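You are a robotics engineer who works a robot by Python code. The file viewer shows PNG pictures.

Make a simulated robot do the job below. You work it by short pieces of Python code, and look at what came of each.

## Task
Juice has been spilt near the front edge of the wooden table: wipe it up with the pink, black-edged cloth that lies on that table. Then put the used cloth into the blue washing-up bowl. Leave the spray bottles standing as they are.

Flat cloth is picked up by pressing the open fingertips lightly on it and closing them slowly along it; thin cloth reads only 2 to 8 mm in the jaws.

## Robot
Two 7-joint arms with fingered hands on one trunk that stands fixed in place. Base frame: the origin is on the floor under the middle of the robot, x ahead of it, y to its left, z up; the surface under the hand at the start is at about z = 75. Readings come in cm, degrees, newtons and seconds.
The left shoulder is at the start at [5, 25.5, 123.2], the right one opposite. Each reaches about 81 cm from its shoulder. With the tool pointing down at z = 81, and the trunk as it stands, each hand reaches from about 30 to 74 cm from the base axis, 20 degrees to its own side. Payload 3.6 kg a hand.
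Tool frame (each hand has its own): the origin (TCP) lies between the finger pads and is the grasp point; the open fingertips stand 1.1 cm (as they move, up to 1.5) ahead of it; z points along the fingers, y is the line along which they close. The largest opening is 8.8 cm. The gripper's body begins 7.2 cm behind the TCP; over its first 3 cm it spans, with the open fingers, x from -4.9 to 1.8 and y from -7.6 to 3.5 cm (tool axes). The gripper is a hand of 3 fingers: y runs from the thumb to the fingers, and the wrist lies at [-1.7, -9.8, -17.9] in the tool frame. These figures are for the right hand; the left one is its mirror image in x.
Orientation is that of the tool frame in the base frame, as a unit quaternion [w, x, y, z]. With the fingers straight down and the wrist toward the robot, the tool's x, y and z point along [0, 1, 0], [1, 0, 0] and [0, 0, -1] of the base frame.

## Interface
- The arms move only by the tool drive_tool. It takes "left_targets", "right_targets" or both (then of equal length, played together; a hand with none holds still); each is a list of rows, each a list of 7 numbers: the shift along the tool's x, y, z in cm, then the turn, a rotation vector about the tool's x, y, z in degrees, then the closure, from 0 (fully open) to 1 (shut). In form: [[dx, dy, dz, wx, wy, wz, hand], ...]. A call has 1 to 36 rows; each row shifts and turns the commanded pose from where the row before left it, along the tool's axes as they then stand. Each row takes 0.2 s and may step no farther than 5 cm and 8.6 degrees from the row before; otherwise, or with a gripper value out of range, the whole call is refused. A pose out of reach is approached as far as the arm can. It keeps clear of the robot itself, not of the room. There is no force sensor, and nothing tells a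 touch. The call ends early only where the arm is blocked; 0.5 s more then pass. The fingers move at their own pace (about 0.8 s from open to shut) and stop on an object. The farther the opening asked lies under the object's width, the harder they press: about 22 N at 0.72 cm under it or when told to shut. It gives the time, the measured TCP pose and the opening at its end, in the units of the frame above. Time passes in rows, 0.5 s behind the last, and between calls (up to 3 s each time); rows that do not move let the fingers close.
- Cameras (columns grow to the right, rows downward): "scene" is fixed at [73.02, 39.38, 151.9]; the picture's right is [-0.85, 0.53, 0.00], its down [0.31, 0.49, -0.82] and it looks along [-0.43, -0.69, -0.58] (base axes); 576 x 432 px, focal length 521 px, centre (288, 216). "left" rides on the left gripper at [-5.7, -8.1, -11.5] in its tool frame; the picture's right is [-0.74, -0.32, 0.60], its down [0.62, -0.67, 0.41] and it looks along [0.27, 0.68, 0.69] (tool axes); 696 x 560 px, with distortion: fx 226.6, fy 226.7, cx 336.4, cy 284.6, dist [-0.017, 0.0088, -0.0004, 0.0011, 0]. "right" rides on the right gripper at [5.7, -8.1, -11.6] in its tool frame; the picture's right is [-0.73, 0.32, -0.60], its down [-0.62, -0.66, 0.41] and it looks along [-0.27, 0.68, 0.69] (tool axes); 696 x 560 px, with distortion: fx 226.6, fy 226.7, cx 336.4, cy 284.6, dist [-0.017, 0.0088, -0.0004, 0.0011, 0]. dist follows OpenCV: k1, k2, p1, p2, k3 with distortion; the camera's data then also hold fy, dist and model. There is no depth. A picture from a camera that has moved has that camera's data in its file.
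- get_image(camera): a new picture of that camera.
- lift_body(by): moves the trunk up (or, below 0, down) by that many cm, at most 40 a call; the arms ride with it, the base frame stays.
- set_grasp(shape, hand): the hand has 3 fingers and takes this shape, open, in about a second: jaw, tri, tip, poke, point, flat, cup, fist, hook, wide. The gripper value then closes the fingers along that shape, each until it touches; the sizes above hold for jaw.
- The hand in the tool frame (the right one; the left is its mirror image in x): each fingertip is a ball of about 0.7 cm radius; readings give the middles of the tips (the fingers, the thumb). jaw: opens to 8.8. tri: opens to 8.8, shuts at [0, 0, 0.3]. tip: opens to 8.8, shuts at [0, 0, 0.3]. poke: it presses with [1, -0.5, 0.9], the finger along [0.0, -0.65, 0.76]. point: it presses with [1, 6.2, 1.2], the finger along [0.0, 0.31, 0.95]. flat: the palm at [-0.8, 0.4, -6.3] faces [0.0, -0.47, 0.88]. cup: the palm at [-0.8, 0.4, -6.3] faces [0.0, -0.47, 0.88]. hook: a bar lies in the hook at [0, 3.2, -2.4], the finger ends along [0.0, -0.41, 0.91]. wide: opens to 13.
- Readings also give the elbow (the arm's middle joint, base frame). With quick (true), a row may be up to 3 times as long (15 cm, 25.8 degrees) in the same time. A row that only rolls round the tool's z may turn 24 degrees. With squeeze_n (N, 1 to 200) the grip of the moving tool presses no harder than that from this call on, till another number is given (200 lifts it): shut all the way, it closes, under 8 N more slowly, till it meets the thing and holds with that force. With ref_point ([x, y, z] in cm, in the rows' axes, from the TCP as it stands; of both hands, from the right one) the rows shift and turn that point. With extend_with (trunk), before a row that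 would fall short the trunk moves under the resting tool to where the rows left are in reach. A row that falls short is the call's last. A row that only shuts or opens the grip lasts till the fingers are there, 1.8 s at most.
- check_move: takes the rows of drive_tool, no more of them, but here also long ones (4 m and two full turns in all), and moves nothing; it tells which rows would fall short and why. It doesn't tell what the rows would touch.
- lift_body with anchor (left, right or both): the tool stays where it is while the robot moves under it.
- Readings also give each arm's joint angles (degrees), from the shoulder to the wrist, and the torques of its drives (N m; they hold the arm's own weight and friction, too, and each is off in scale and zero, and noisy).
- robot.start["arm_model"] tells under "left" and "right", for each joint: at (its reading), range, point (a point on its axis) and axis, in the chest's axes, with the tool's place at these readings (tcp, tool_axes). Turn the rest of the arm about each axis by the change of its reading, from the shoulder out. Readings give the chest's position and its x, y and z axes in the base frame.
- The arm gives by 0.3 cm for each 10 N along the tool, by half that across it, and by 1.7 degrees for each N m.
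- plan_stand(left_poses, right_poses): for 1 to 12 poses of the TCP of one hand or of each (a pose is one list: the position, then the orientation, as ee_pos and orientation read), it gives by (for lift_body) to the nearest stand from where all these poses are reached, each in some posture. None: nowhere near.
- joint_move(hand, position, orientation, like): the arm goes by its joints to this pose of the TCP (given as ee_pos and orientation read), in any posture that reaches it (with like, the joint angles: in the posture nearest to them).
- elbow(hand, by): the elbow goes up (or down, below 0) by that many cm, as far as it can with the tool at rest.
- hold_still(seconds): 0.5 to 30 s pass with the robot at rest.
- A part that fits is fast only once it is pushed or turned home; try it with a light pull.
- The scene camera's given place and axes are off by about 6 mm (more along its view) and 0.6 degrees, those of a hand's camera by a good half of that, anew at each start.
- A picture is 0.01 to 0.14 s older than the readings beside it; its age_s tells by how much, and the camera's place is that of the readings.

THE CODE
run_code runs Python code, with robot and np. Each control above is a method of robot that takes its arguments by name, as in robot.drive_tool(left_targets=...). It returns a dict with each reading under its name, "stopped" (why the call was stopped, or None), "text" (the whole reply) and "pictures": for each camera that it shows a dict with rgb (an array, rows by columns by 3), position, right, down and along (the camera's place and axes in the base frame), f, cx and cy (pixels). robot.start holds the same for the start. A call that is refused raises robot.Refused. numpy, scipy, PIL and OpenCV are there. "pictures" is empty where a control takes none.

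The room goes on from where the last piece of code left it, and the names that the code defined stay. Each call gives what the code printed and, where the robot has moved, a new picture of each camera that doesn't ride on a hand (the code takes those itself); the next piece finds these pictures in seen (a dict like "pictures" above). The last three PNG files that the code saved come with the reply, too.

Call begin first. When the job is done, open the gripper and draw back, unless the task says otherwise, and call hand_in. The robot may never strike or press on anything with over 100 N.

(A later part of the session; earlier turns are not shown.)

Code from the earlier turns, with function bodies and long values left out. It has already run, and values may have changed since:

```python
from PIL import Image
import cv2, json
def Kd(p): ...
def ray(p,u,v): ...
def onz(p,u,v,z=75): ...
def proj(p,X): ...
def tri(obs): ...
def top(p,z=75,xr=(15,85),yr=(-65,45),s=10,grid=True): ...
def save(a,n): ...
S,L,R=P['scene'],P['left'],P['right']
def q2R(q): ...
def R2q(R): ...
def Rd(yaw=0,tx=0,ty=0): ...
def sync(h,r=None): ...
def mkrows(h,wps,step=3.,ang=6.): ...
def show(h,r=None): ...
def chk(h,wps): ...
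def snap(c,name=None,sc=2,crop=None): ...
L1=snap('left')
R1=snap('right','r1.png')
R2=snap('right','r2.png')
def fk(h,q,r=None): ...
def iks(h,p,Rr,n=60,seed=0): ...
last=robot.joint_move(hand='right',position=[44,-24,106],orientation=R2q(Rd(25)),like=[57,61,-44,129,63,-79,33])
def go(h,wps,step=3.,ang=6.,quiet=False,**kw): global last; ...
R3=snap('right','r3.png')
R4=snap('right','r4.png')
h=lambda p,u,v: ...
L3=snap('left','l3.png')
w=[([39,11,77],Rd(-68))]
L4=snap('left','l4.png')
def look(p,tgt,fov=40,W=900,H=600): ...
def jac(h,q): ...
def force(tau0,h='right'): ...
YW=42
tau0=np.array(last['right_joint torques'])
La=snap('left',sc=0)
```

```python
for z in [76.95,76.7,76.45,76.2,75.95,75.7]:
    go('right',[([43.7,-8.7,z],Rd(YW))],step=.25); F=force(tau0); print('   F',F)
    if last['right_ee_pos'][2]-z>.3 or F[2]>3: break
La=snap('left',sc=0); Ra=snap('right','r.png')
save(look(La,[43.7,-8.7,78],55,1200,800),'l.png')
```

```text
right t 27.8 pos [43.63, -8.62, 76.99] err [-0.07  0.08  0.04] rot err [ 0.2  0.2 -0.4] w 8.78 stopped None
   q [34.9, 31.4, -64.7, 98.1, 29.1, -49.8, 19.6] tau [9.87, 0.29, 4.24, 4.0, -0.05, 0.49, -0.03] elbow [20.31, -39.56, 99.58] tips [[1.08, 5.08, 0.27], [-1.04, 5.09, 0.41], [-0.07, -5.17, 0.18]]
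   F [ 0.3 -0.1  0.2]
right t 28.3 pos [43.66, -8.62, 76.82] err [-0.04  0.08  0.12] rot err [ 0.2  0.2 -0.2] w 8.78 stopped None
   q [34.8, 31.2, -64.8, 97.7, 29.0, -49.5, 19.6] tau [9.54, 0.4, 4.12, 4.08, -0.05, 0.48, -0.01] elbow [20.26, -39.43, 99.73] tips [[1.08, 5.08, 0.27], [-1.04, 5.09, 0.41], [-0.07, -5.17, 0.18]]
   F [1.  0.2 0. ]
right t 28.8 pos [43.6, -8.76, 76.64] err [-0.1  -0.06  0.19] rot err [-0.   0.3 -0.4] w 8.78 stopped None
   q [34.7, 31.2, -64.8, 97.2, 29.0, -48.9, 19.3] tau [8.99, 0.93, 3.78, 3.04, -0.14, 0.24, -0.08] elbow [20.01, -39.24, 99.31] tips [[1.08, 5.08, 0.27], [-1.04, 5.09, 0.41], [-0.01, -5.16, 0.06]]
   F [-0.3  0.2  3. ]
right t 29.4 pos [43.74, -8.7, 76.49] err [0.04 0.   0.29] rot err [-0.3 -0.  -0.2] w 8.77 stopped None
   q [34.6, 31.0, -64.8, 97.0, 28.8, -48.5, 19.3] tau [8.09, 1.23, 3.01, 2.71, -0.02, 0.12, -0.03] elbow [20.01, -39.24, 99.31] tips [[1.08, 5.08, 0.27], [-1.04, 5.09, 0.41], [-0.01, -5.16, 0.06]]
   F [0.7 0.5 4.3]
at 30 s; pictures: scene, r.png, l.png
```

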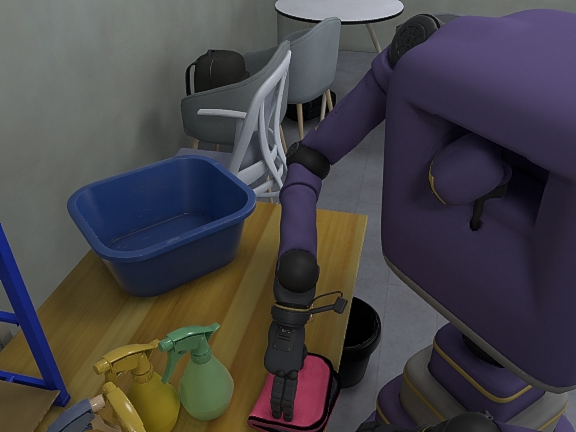

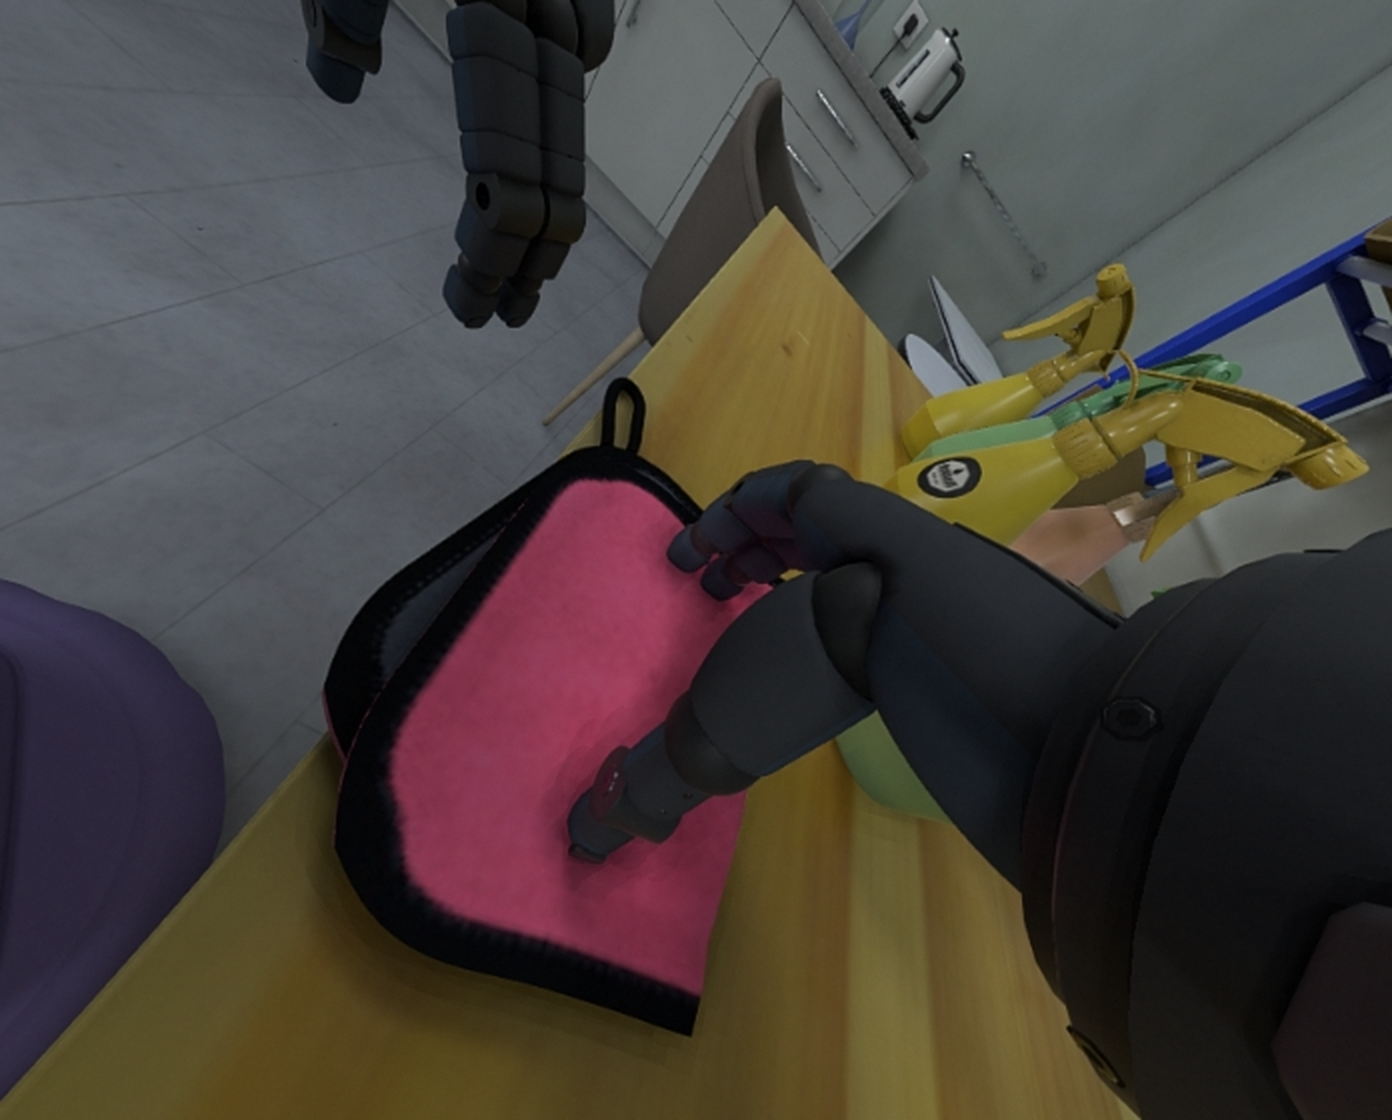

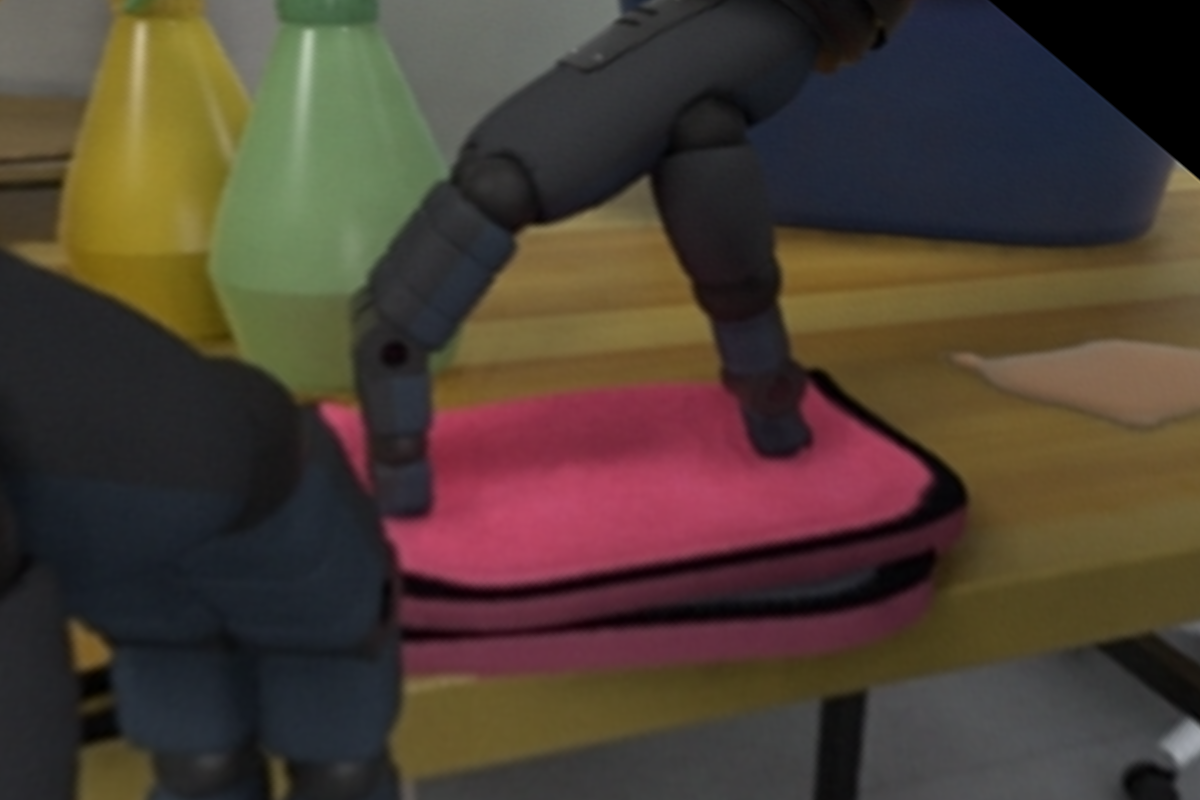

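```python
ims=[]
for g in [.2,.4,.6]:
    go('right',[([43.7,-8.7,76.3],Rd(YW),g,6)]); print('   F',force(tau0))
    La=snap('left',sc=0); ims.append(look(La,[43.7,-8.7,78],50,800,450))
save(np.vstack(ims),'l.png'); Ra=snap('right','r.png')
```

```text
right t 34.8 pos [43.88, -8.62, 76.63] err [0.18 0.08 0.33] rot err [ 0.   0.1 -0.4] w 5.83 stopped None
   q [34.9, 30.9, -64.8, 97.1, 29.0, -49.1, 19.3] tau [7.51, 1.6, 2.82, 2.51, -0.03, -0.02, -0.06] elbow [20.3, -39.08, 99.67] tips [[0.98, 3.51, 0.33], [-1.05, 3.48, 0.36], [0.08, -3.36, 0.34]]
   F [1.4 1.1 4.7]
right t 37.9 pos [43.76, -8.65, 76.55] err [0.06 0.05 0.25] rot err [-0.1  0.  -0.4] w 3.44 stopped None
   q [34.7, 31.0, -64.8, 97.1, 28.9, -48.9, 19.4] tau [8.22, 1.06, 2.87, 2.58, 0.06, -0.08, -0.06] elbow [20.34, -39.35, 99.75] tips [[0.96, 2.51, 0.31], [-0.95, 2.51, 0.28], [0.01, -2.0, 0.13]]
   F [0.3 0.1 4.8]
right t 41.2 pos [43.77, -8.65, 76.51] err [0.07 0.05 0.21] rot err [-0.1  0.  -0.4] w 2.09 stopped None
   q [34.7, 31.0, -64.8, 97.1, 28.9, -48.8, 19.3] tau [8.61, 1.38, 2.97, 3.13, 0.13, -0.2, -0.03] elbow [20.34, -39.35, 99.75] tips [[0.94, 1.59, 0.19], [-1.0, 1.57, 0.22], [0.08, -1.06, 0.03]]
   F [2.  1.5 2.1]
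at 41 s; pictures: scene, l.png, r.png
```

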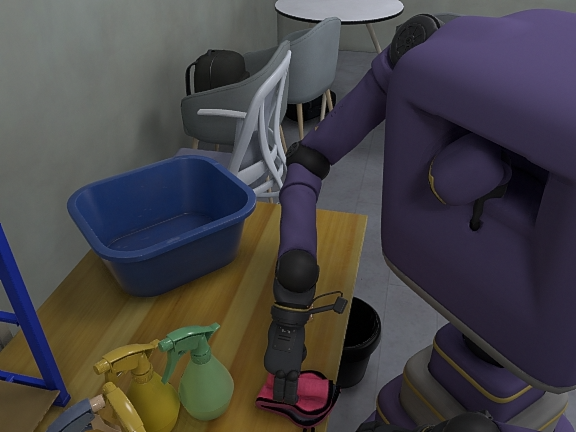

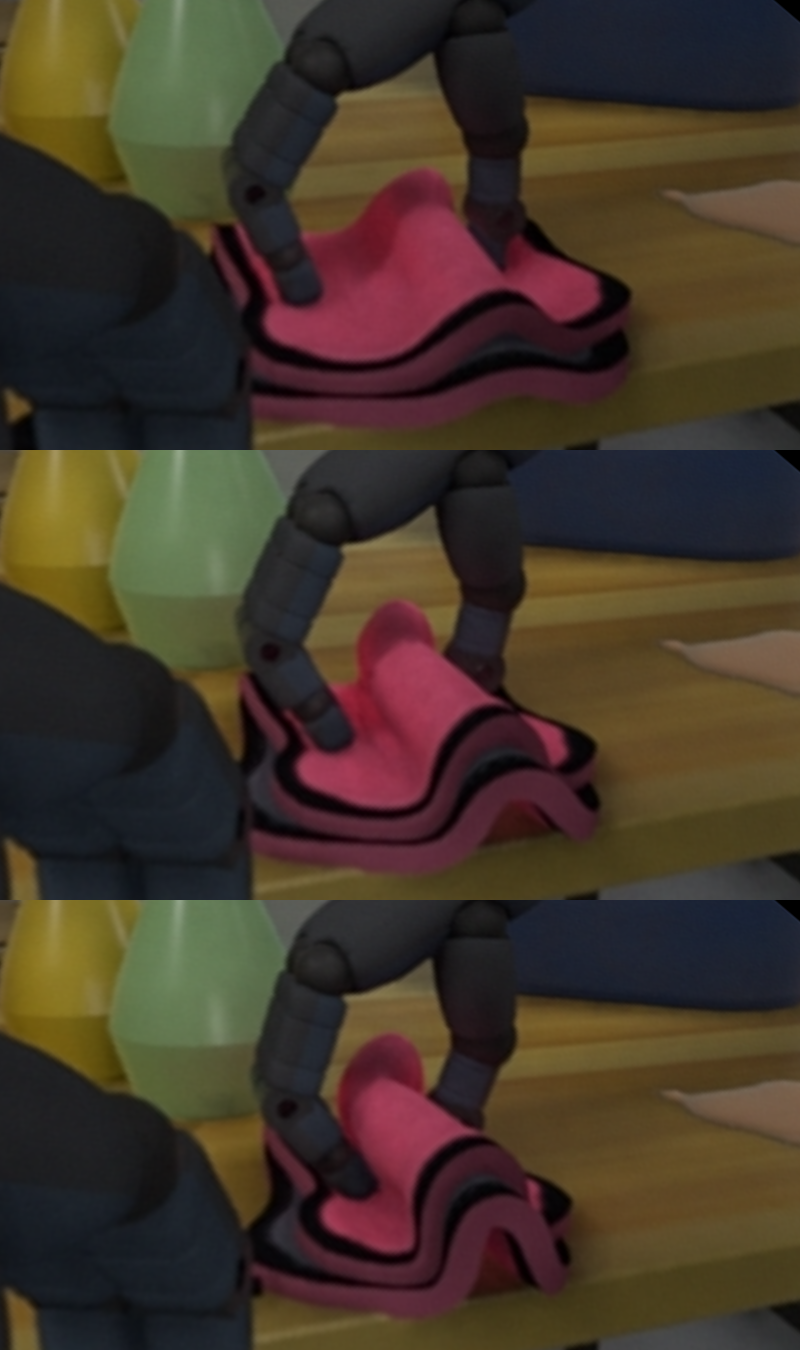

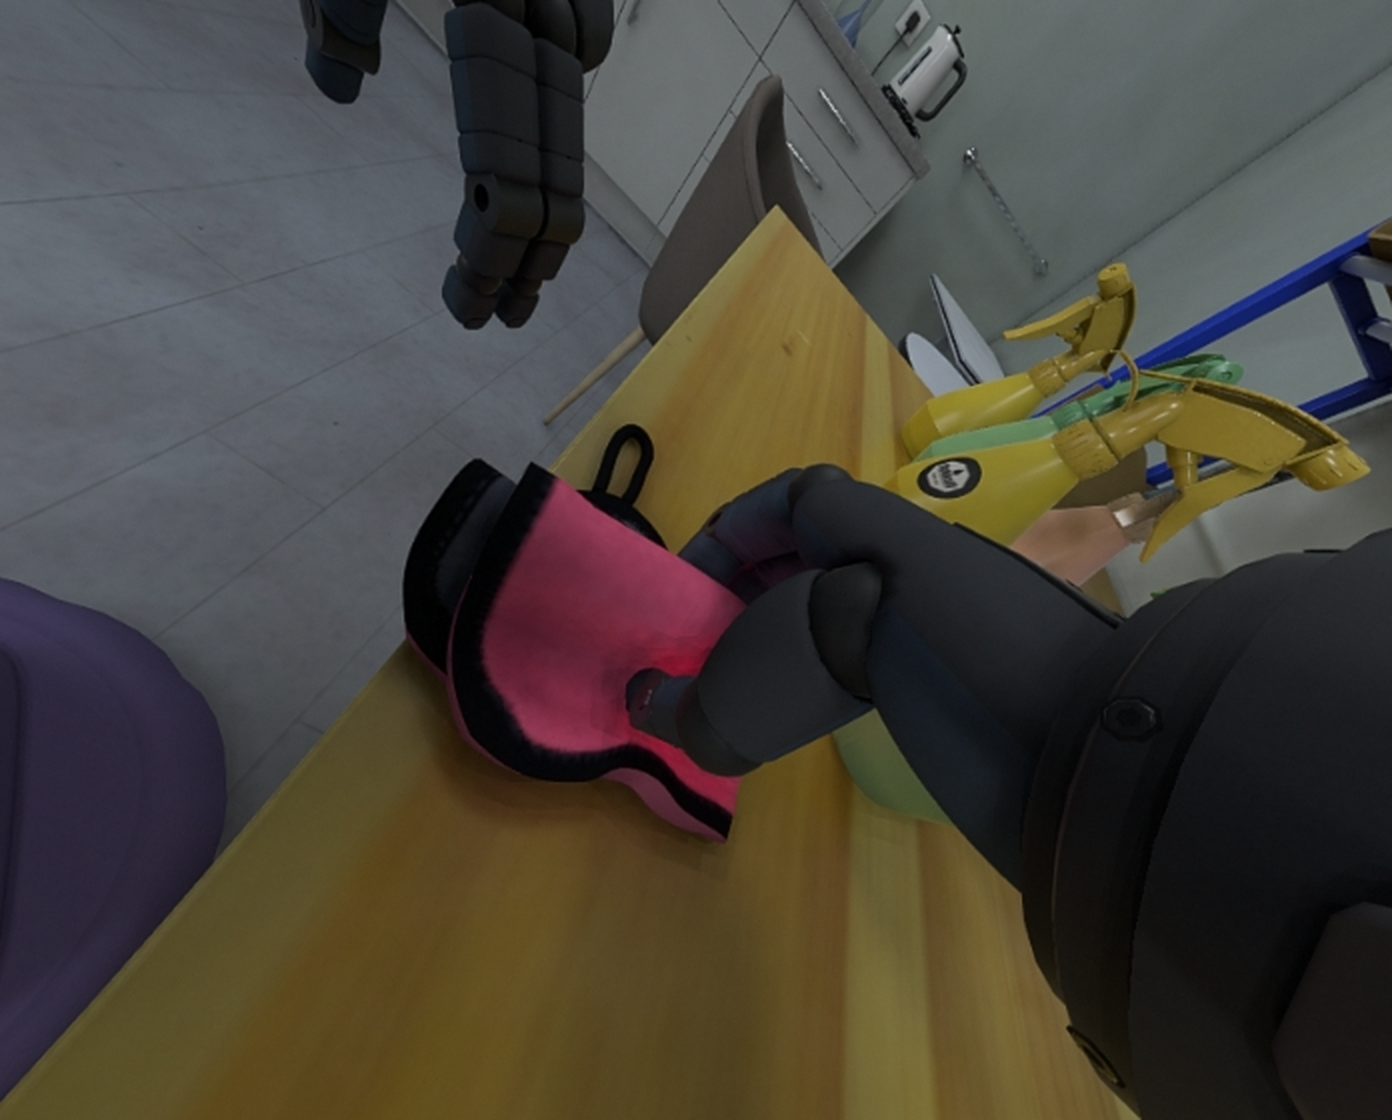

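```python
ims=[]
go('right',[([43.7,-8.7,76.3],Rd(YW),.8,3),(None,None,1.,2),(None,None,1.,2)]); print('   F',force(tau0))
La=snap('left',sc=0); ims.append(look(La,[43.7,-8.7,78],50,800,450))
go('right',[([43.7,-9.2,79.5],Rd(YW))],step=.6); print('   F',force(tau0))
La=snap('left',sc=0); ims.append(look(La,[43.7,-8.7,78],50,800,450))
save(np.vstack(ims),'l.png'); Ra=snap('right','r.png')
```

```text
right t 44.1 pos [43.78, -8.62, 76.56] err [0.08 0.08 0.26] rot err [-0.1  0.  -0.4] w 1.2 stopped None
   q [34.7, 31.0, -64.8, 97.1, 28.9, -48.8, 19.4] tau [8.22, 1.6, 2.79, 2.74, 0.08, -0.22, -0.08] elbow [20.34, -39.35, 99.75] tips [[0.98, 1.27, 0.35], [-0.95, 1.3, 0.26], [0.17, -0.72, -0.03]]
   F [1.6 1.5 3.4]
right t 45.7 pos [43.59, -9.18, 79.59] err [-0.11  0.02  0.09] rot err [ 0.2  0.2 -0.2] w 0.86 stopped None
   q [36.1, 33.3, -63.5, 102.8, 30.8, -53.5, 20.2] tau [10.87, 1.02, 4.64, 4.17, -0.02, 0.41, 0.02] elbow [20.67, -40.38, 100.41] tips [[0.98, 1.27, 0.35], [-0.95, 1.3, 0.26], [0.1, -0.68, 0.13]]
   F [ 0.7  1.7 -2.2]
at 46 s; pictures: scene, l.png, r.png
```

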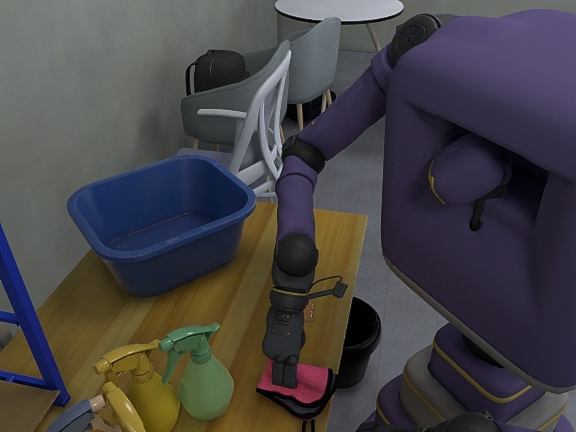

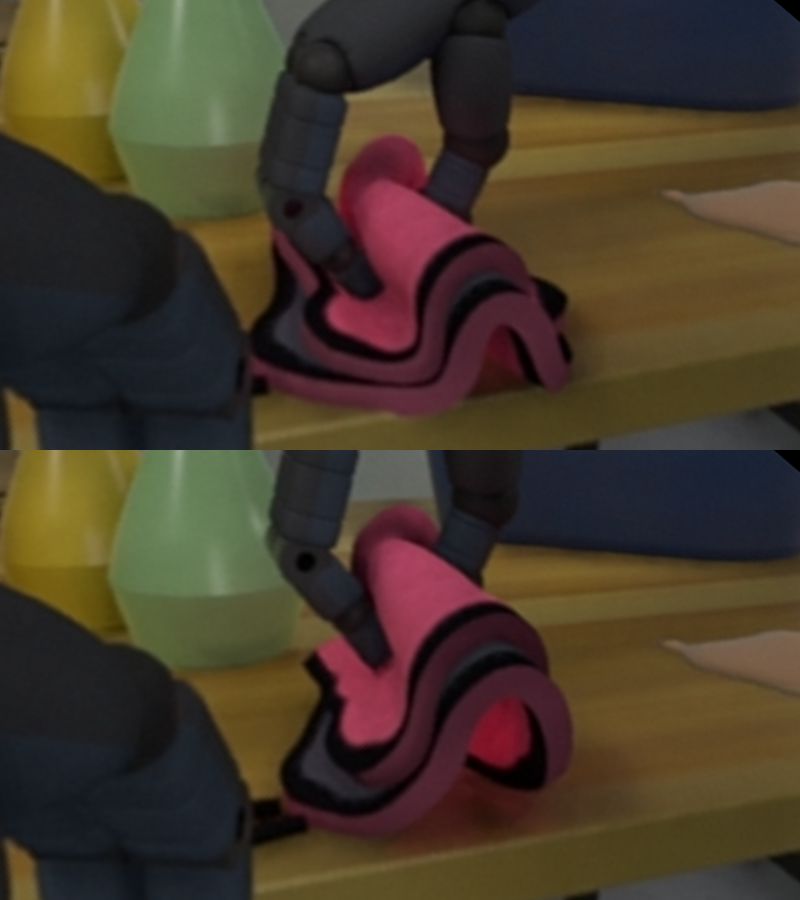

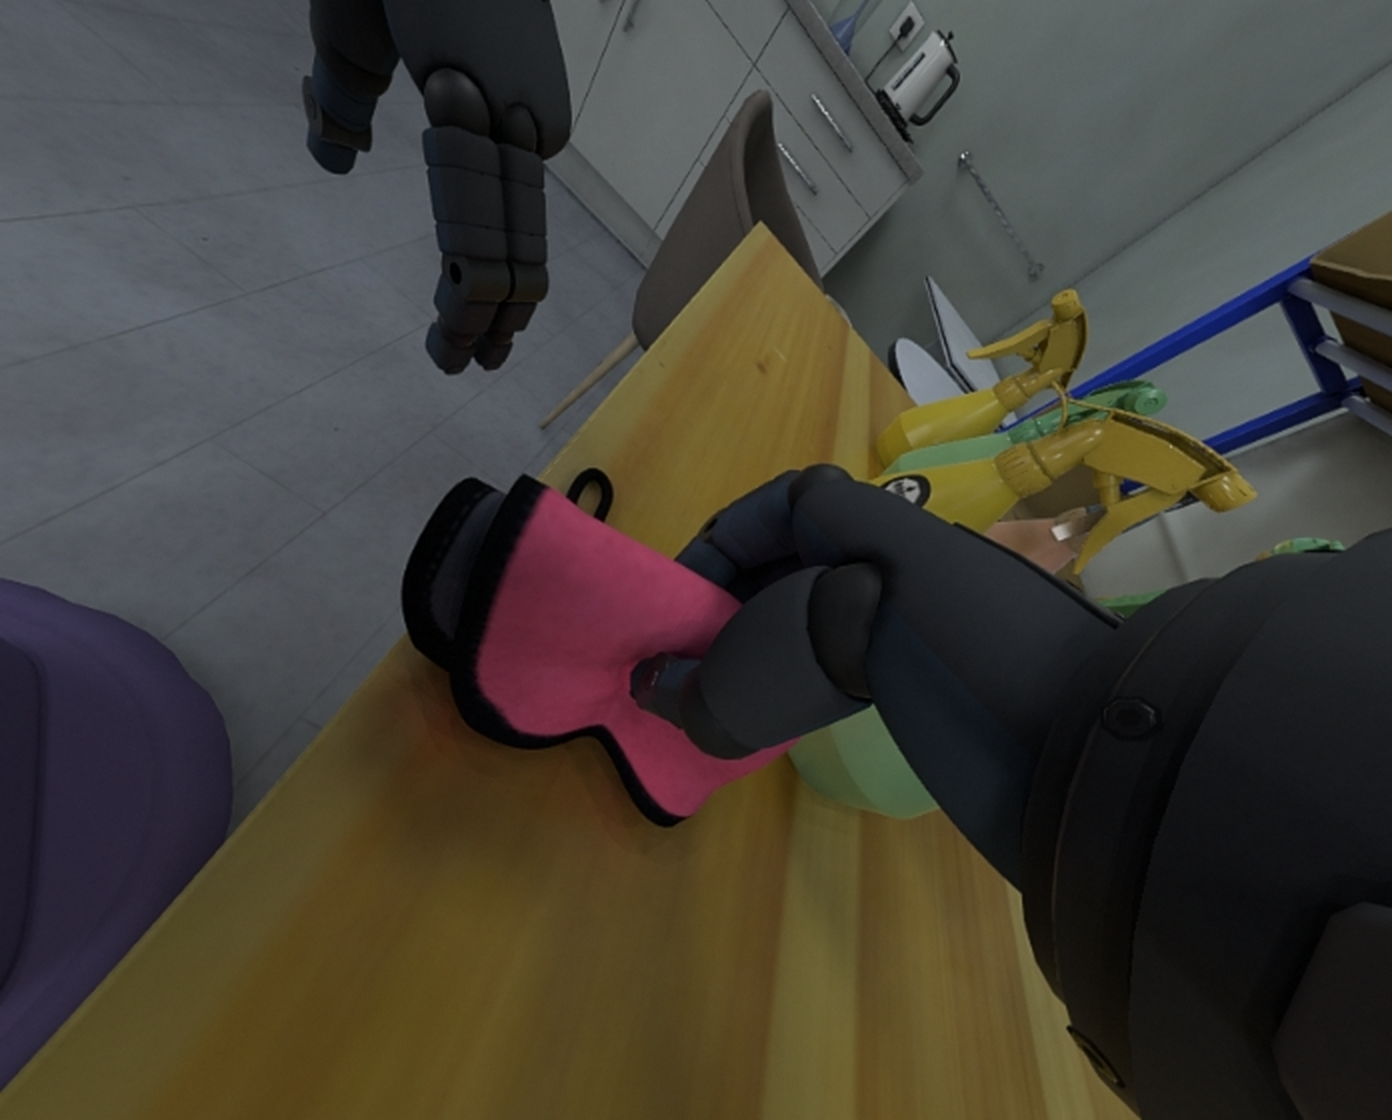

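```python
save(np.hstack([top(R3,74.8,(18,46),(-40,-12),22),top(R,74.8,(18,46),(-40,-12),22)]),'t.png')
rows=[]
for z in [87,89,91]:
    rows.append(np.hstack([top(p,z,(22,72),(-82,-32),8) for p in (R,S,R3)]))
save(np.vstack(rows),'b.png')
```

```text
at 46 s; pictures: t.png, b.png
```

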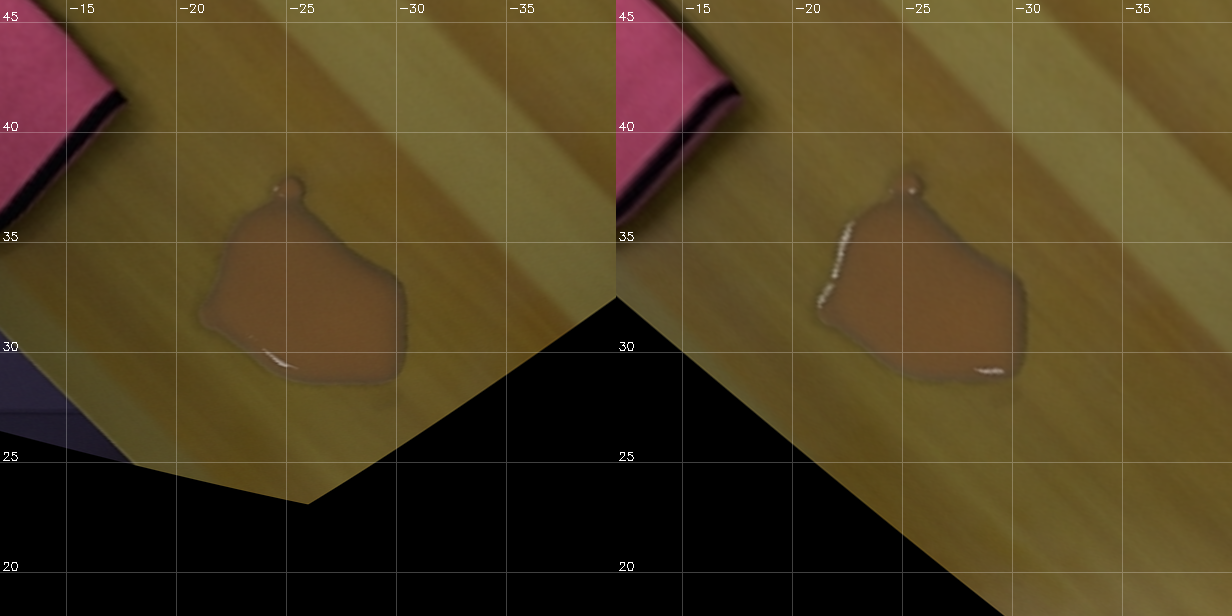

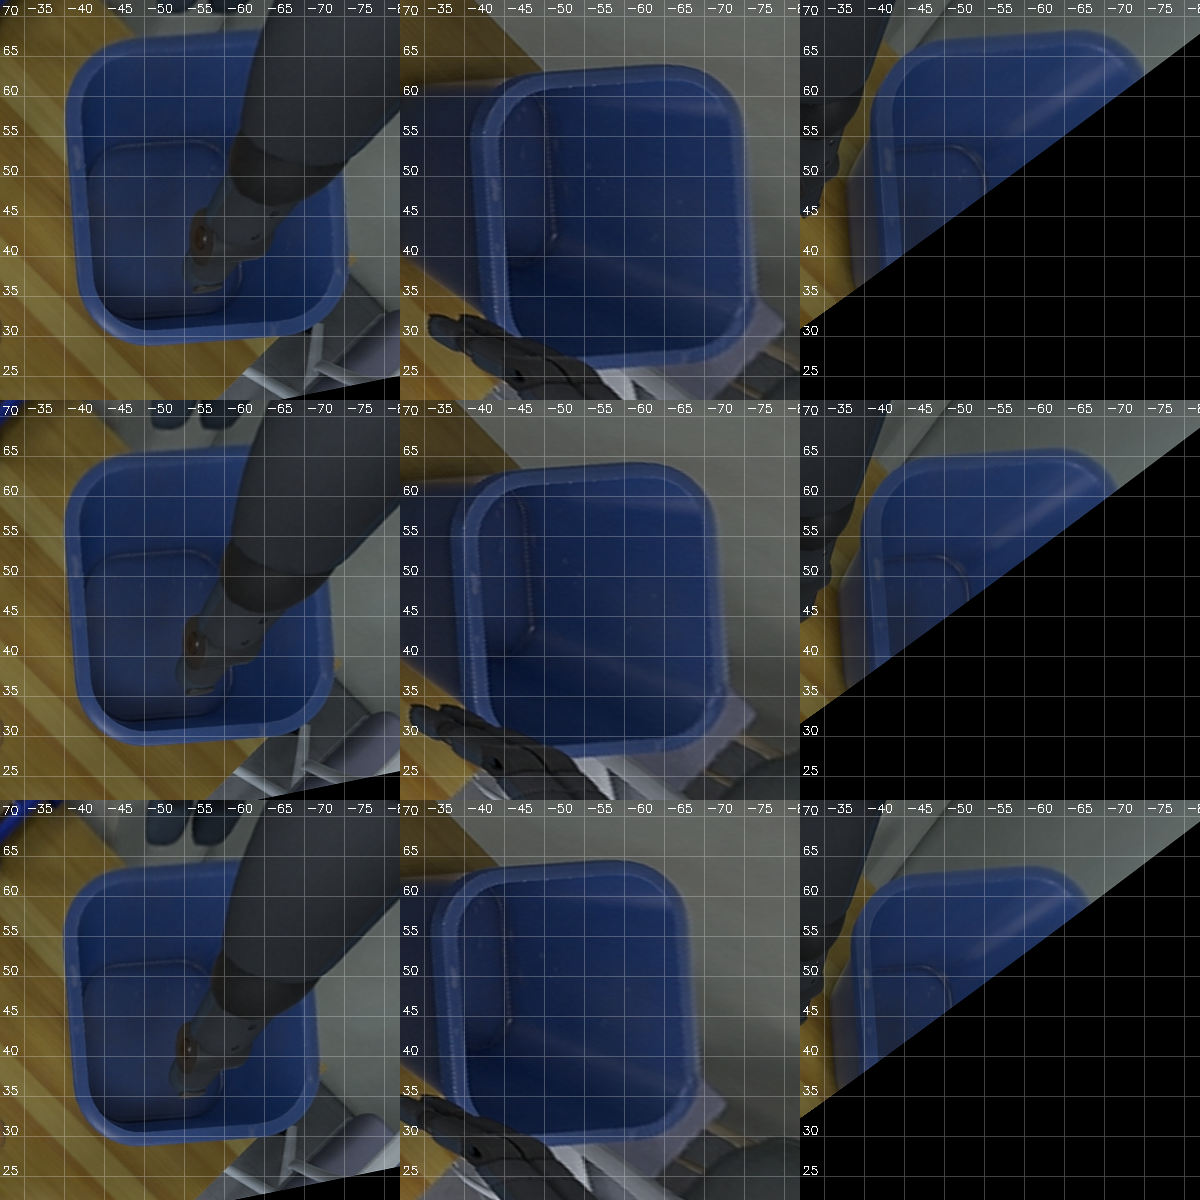

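```python
def T(a,b,z): return [(a+b)/2**.5,(a-b)/2**.5,z]
chk('right',[(T(16,41,80),Rd(YW)),(T(16,41,76.3),Rd(YW)),(T(-6,41,76.3),Rd(YW)),(T(-6,45,76.3),Rd(YW)),(T(-6,37,80),Rd(YW))])
go('right',[(T(20,38,81),Rd(YW)),(T(16,41,81),Rd(YW))],step=1.2)
go('right',[(T(16,41,79),Rd(YW))],step=.5)
tau0=np.array(last['right_joint torques'])
for z in [78.2,77.6,77.2,76.9,76.6,76.3]:
    go('right',[(T(16,41,z),Rd(YW))],step=.3); F=force(tau0); print('   F',F)
    if last['right_ee_pos'][2]-z>.3 or F[2]>3.5: break
La=snap('left',sc=0); Ra=snap('right','r.png')
save(look(La,T(12,41,77),45,1200,800),'l.png')
```

```text
every row is in reach
right fingertips at the last pose, as now bent (base frame): [[22.2, -28.8, 79.7], [23.5, -30.2, 79.7], [21.3, -30.8, 79.9]]
right t 48.2 pos [40.17, -17.66, 81.11] err [-0.14  0.02  0.11] rot err [ 0.2  0.3 -0.2] w 0.9 stopped None
   q [32.1, 50.5, -61.6, 114.0, 36.4, -47.7, 18.9] tau [9.11, 3.22, 4.73, 3.74, -0.06, 0.4, 0.01] elbow [16.42, -47.68, 104.66] tips [[0.98, 1.27, 0.35], [-0.95, 1.3, 0.26], [0.1, -0.68, 0.13]]
right t 49.6 pos [40.21, -17.71, 79.04] err [-0.1  -0.03  0.04] rot err [ 0.2  0.3 -0.4] w 0.9 stopped None
   q [30.8, 49.1, -62.3, 110.7, 35.1, -45.1, 18.0] tau [8.31, 3.17, 4.62, 3.64, -0.06, 0.45, 0.02] elbow [15.91, -47.35, 103.78] tips [[0.98, 1.27, 0.35], [-0.95, 1.3, 0.26], [0.1, -0.68, 0.13]]
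right t 50.7 pos [40.2, -17.61, 78.21] err [-0.11  0.07  0.01] rot err [ 0.2  0.3 -0.4] w 0.9 stopped None
   q [30.2, 48.6, -62.5, 109.4, 34.5, -44.0, 17.6] tau [8.4, 3.84, 4.43, 3.53, -0.07, 0.57, -0.03] elbow [15.69, -47.16, 103.64] tips [[0.98, 1.27, 0.35], [-0.95, 1.3, 0.26], [0.1, -0.68, 0.13]]
   F [ 0.7  1.1 -0.7]
right t 51.6 pos [40.17, -17.76, 77.64] err [-0.14 -0.08  0.04] rot err [ 0.2  0.3 -0.4] w 0.9 stopped None
   q [30.0, 48.1, -62.7, 108.3, 34.3, -43.3, 17.4] tau [8.18, 3.36, 4.46, 3.71, -0.07, 0.46, 0.01] elbow [16.31, -47.04, 103.3] tips [[0.98, 1.27, 0.35], [-0.95, 1.3, 0.26], [0.1, -0.68, 0.13]]
   F [ 0.6  0.4 -0.4]
right t 53.1 pos [40.25, -17.71, 77.29] err [-0.06 -0.03  0.09] rot err [ 0.2  0.3 -0.4] w 0.9 stopped None
   q [29.9, 47.7, -62.8, 107.3, 34.3, -42.6, 17.0] tau [8.67, 3.42, 4.38, 3.77, -0.13, 0.29, 0.02] elbow [16.02, -46.64, 103.04] tips [[0.98, 1.27, 0.35], [-0.95, 1.3, 0.26], [0.1, -0.68, 0.13]]
   F [ 0.5  0.5 -0.9]
right t 53.6 pos [40.31, -17.79, 77.04] err [ 0.   -0.11  0.14] rot err [ 0.1  0.3 -0.2] w 0.9 stopped None
   q [29.7, 47.6, -62.9, 107.1, 34.1, -42.3, 16.9] tau [7.49, 3.44, 3.79, 2.77, -0.07, 0.25, -0.08] elbow [15.92, -46.8, 102.95] tips [[0.98, 1.27, 0.35], [-0.95, 1.3, 0.26], [0.1, -0.68, 0.13]]
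   F [-0.4  0.   3.1]
right t 54.3 pos [40.36, -17.62, 76.82] err [0.05 0.06 0.22] rot err [ 0.   0.1 -0.2] w 0.88 stopped None
   q [29.6, 47.4, -62.9, 106.6, 34.0, -42.0, 16.8] tau [6.66, 3.68, 3.11, 1.95, -0.06, -0.04, -0.11] elbow [16.08, -46.63, 103.0] tips [[0.98, 1.27, 0.35], [-0.95, 1.3, 0.26], [0.1, -0.68, 0.13]]
   F [-0.7  0.1  5.9]
at 54 s; pictures: scene, r.png, l.png
```

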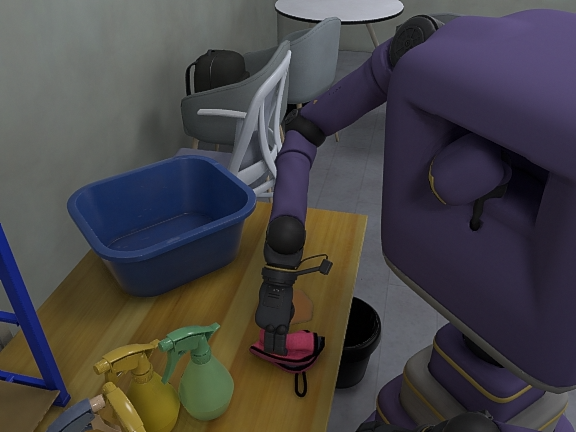

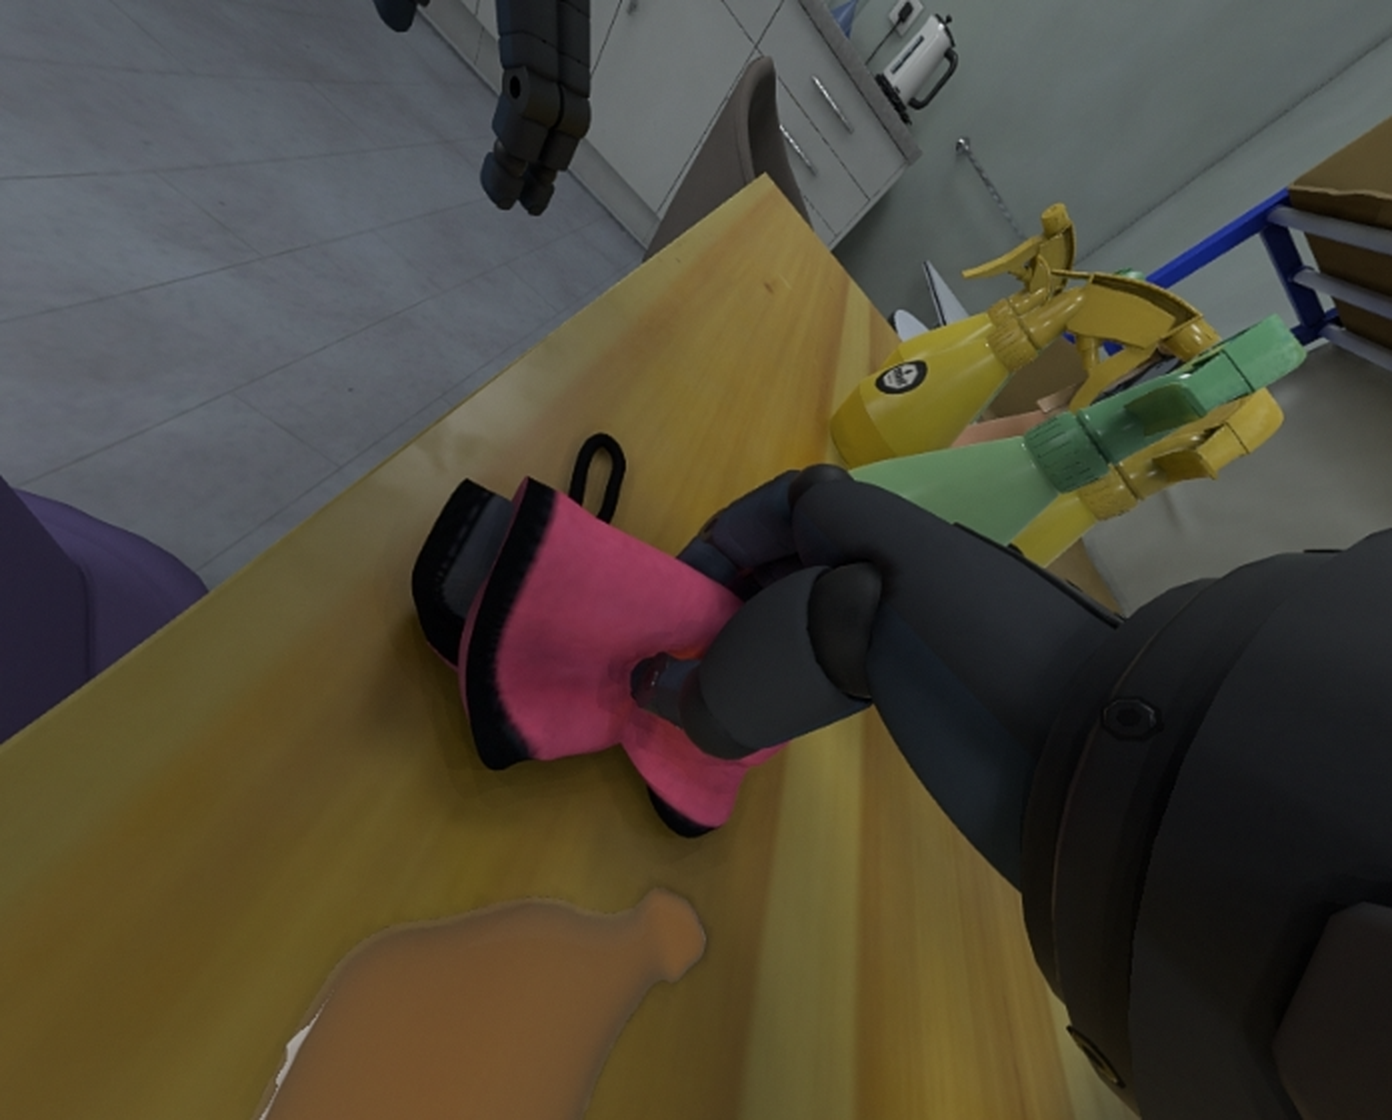

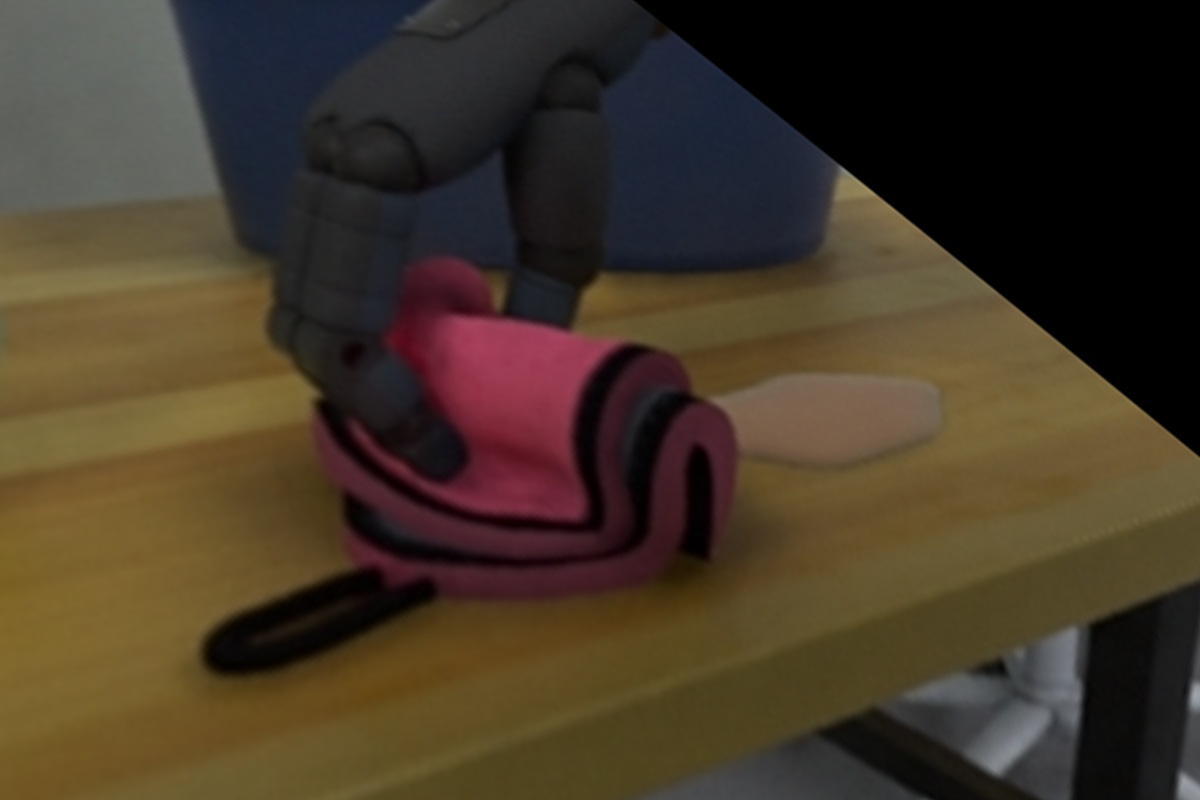

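```python
ims=[];imr=[]
for a in [9,3,-5]:
    go('right',[(T(a,41,76.65),Rd(YW))],step=.5); print('   F',force(tau0))
    La=snap('left',sc=0); ims.append(look(La,T(4,41,77),40,700,400))
    Ra=snap('right',sc=0); imr.append(cv2.resize(Ra['rgb'][160:,:500],(500,400)))
save(np.hstack([np.vstack(ims),np.vstack(imr)]),'l.png'); Ra=snap('right','r.png')
```

```text
right t 57.7 pos [35.4, -22.53, 76.72] err [0.04 0.1  0.07] rot err [-0.1  0.  -0.4] w 0.88 stopped None
   q [21.6, 58.5, -61.2, 114.2, 31.3, -35.5, 19.2] tau [4.35, 6.27, 2.76, 2.57, 0.03, -0.13, -0.04] elbow [11.86, -50.57, 106.1] tips [[0.98, 1.27, 0.35], [-0.95, 1.3, 0.26], [0.1, -0.68, 0.13]]
   F [ 7.6  5.8 -0.9]
right t 60.7 pos [31.16, -26.8, 76.85] err [0.05 0.07 0.2 ] rot err [-0.1  0.  -0.4] w 0.88 stopped None
   q [13.6, 68.1, -59.3, 118.2, 27.5, -27.6, 22.6] tau [2.94, 7.67, 2.3, 2.11, 0.03, -0.23, -0.07] elbow [8.69, -53.37, 109.76] tips [[0.98, 1.27, 0.35], [-0.95, 1.3, 0.26], [0.1, -0.68, 0.13]]
   F [11.2  8.7 -3.7]
right t 64.8 pos [25.42, -32.33, 76.85] err [-0.04  0.2   0.2 ] rot err [ 0.   0.1 -0.4] w 0.88 stopped None
   q [-4.8, 79.7, -50.7, 120.3, 12.0, -14.9, 36.7] tau [1.75, 8.13, 2.02, 1.61, 0.01, -0.03, -0.05] elbow [5.97, -55.65, 115.11] tips [[0.98, 1.27, 0.35], [-0.95, 1.3, 0.26], [0.1, -0.68, 0.13]]
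   F [14.4 10.9 -8.5]
at 65 s; pictures: scene, l.png, r.png
```

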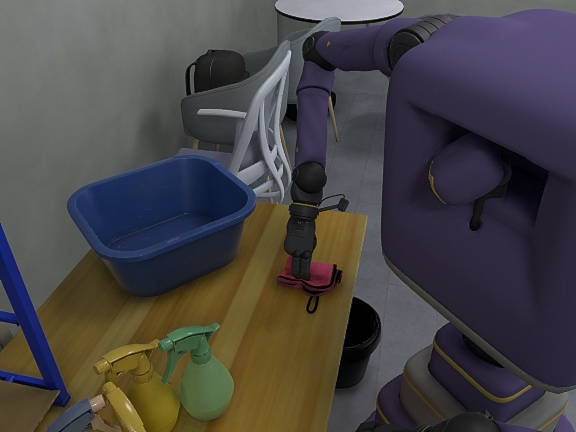

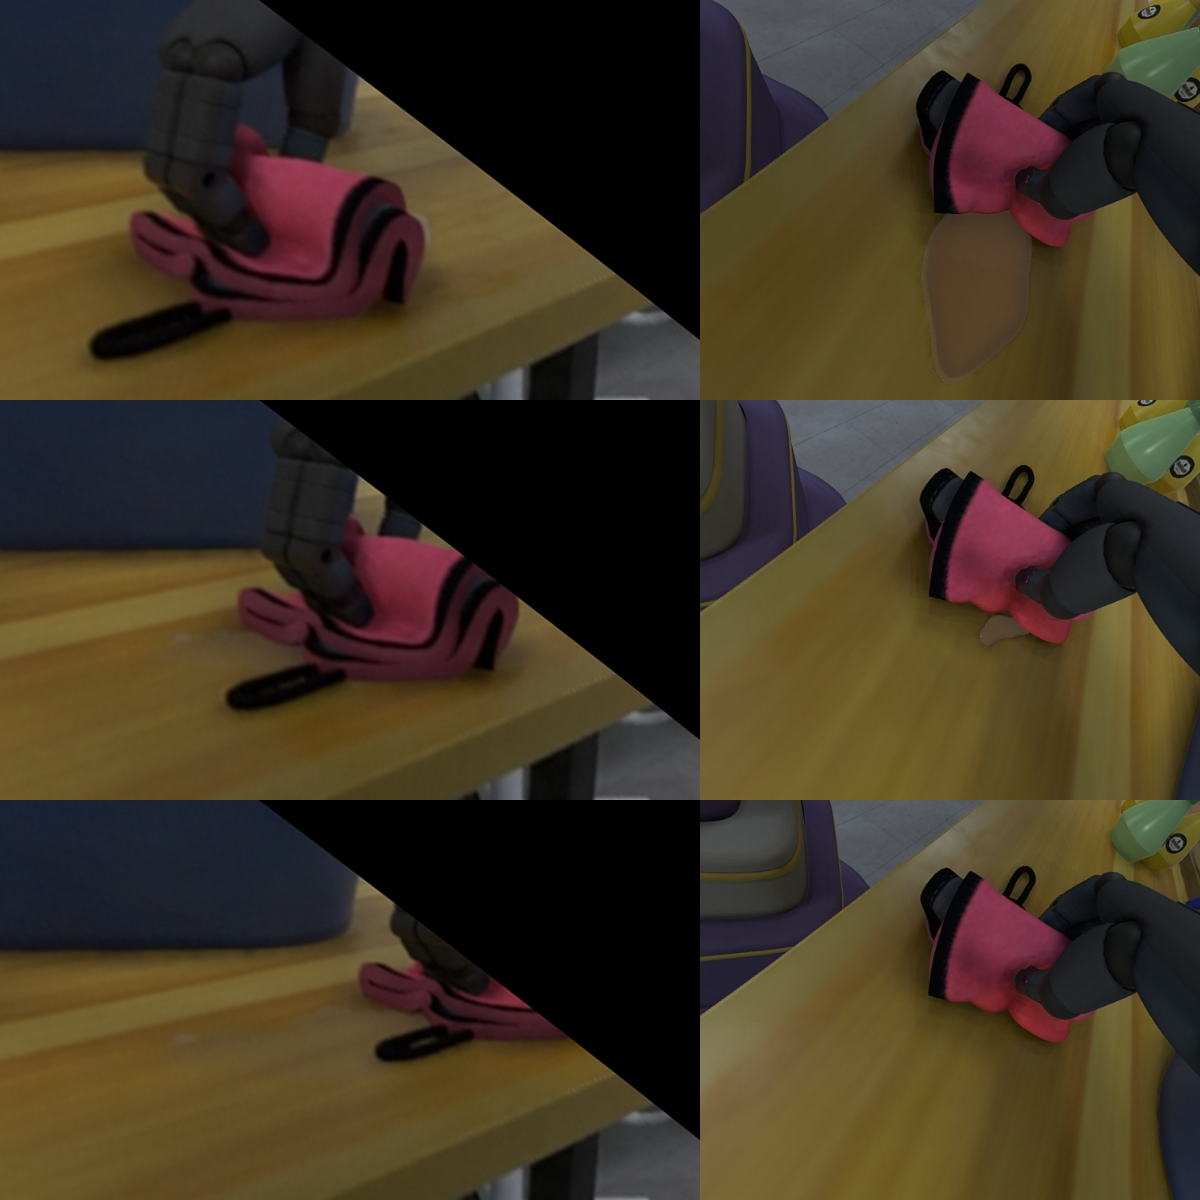

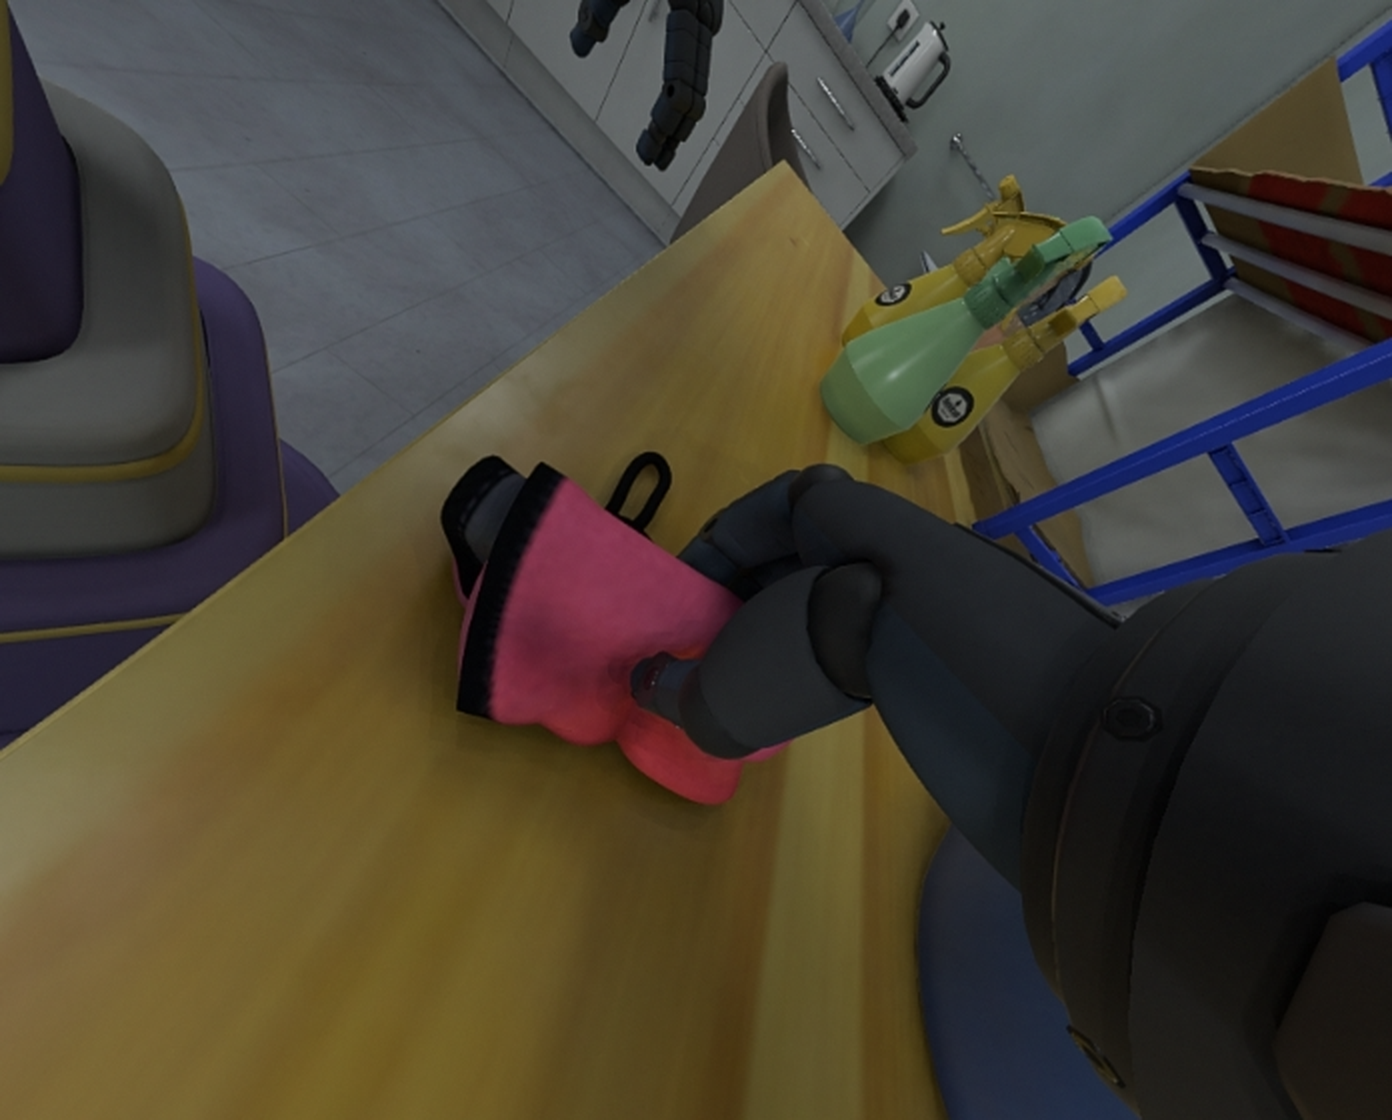

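```python
go('right',[(T(-5,41,80.5),Rd(YW))],step=.8)
go('right',[(T(16,44,81),Rd(YW))],step=2)
Ra=snap('right','r.png'); La=snap('left',sc=0); Sa=snap('scene',sc=0)
save(look(La,T(2,42,75),36,1200,600),'l.png')
save(np.hstack([top(Ra,74.8,(18,46),(-40,-12),22),top(Sa,74.8,(18,46),(-40,-12),22)]),'t.png')
```

```text
right t 66.4 pos [25.42, -32.67, 80.42] err [-0.04 -0.14 -0.08] rot err [ 0.2  0.2 -0.2] w 0.87 stopped None
   q [-6.6, 86.2, -47.9, 126.8, 10.5, -16.2, 42.4] tau [3.94, 7.79, 3.09, 2.89, 0.02, 0.42, -0.04] elbow [6.31, -56.43, 118.73] tips [[0.98, 1.27, 0.35], [-0.95, 1.3, 0.26], [0.1, -0.68, 0.13]]
right t 69.1 pos [42.21, -19.7, 81.04] err [-0.22  0.1   0.04] rot err [ 0.3  0.2 -0.2] w 0.87 stopped None
   q [30.7, 50.2, -56.4, 109.6, 42.8, -46.9, 10.5] tau [9.26, 3.7, 5.14, 3.62, -0.04, 0.47, 0.03] elbow [16.1, -47.75, 104.65] tips [[0.98, 1.27, 0.35], [-0.95, 1.3, 0.26], [0.1, -0.68, 0.13]]
at 70 s; pictures: scene, r.png, l.png, t.png
```

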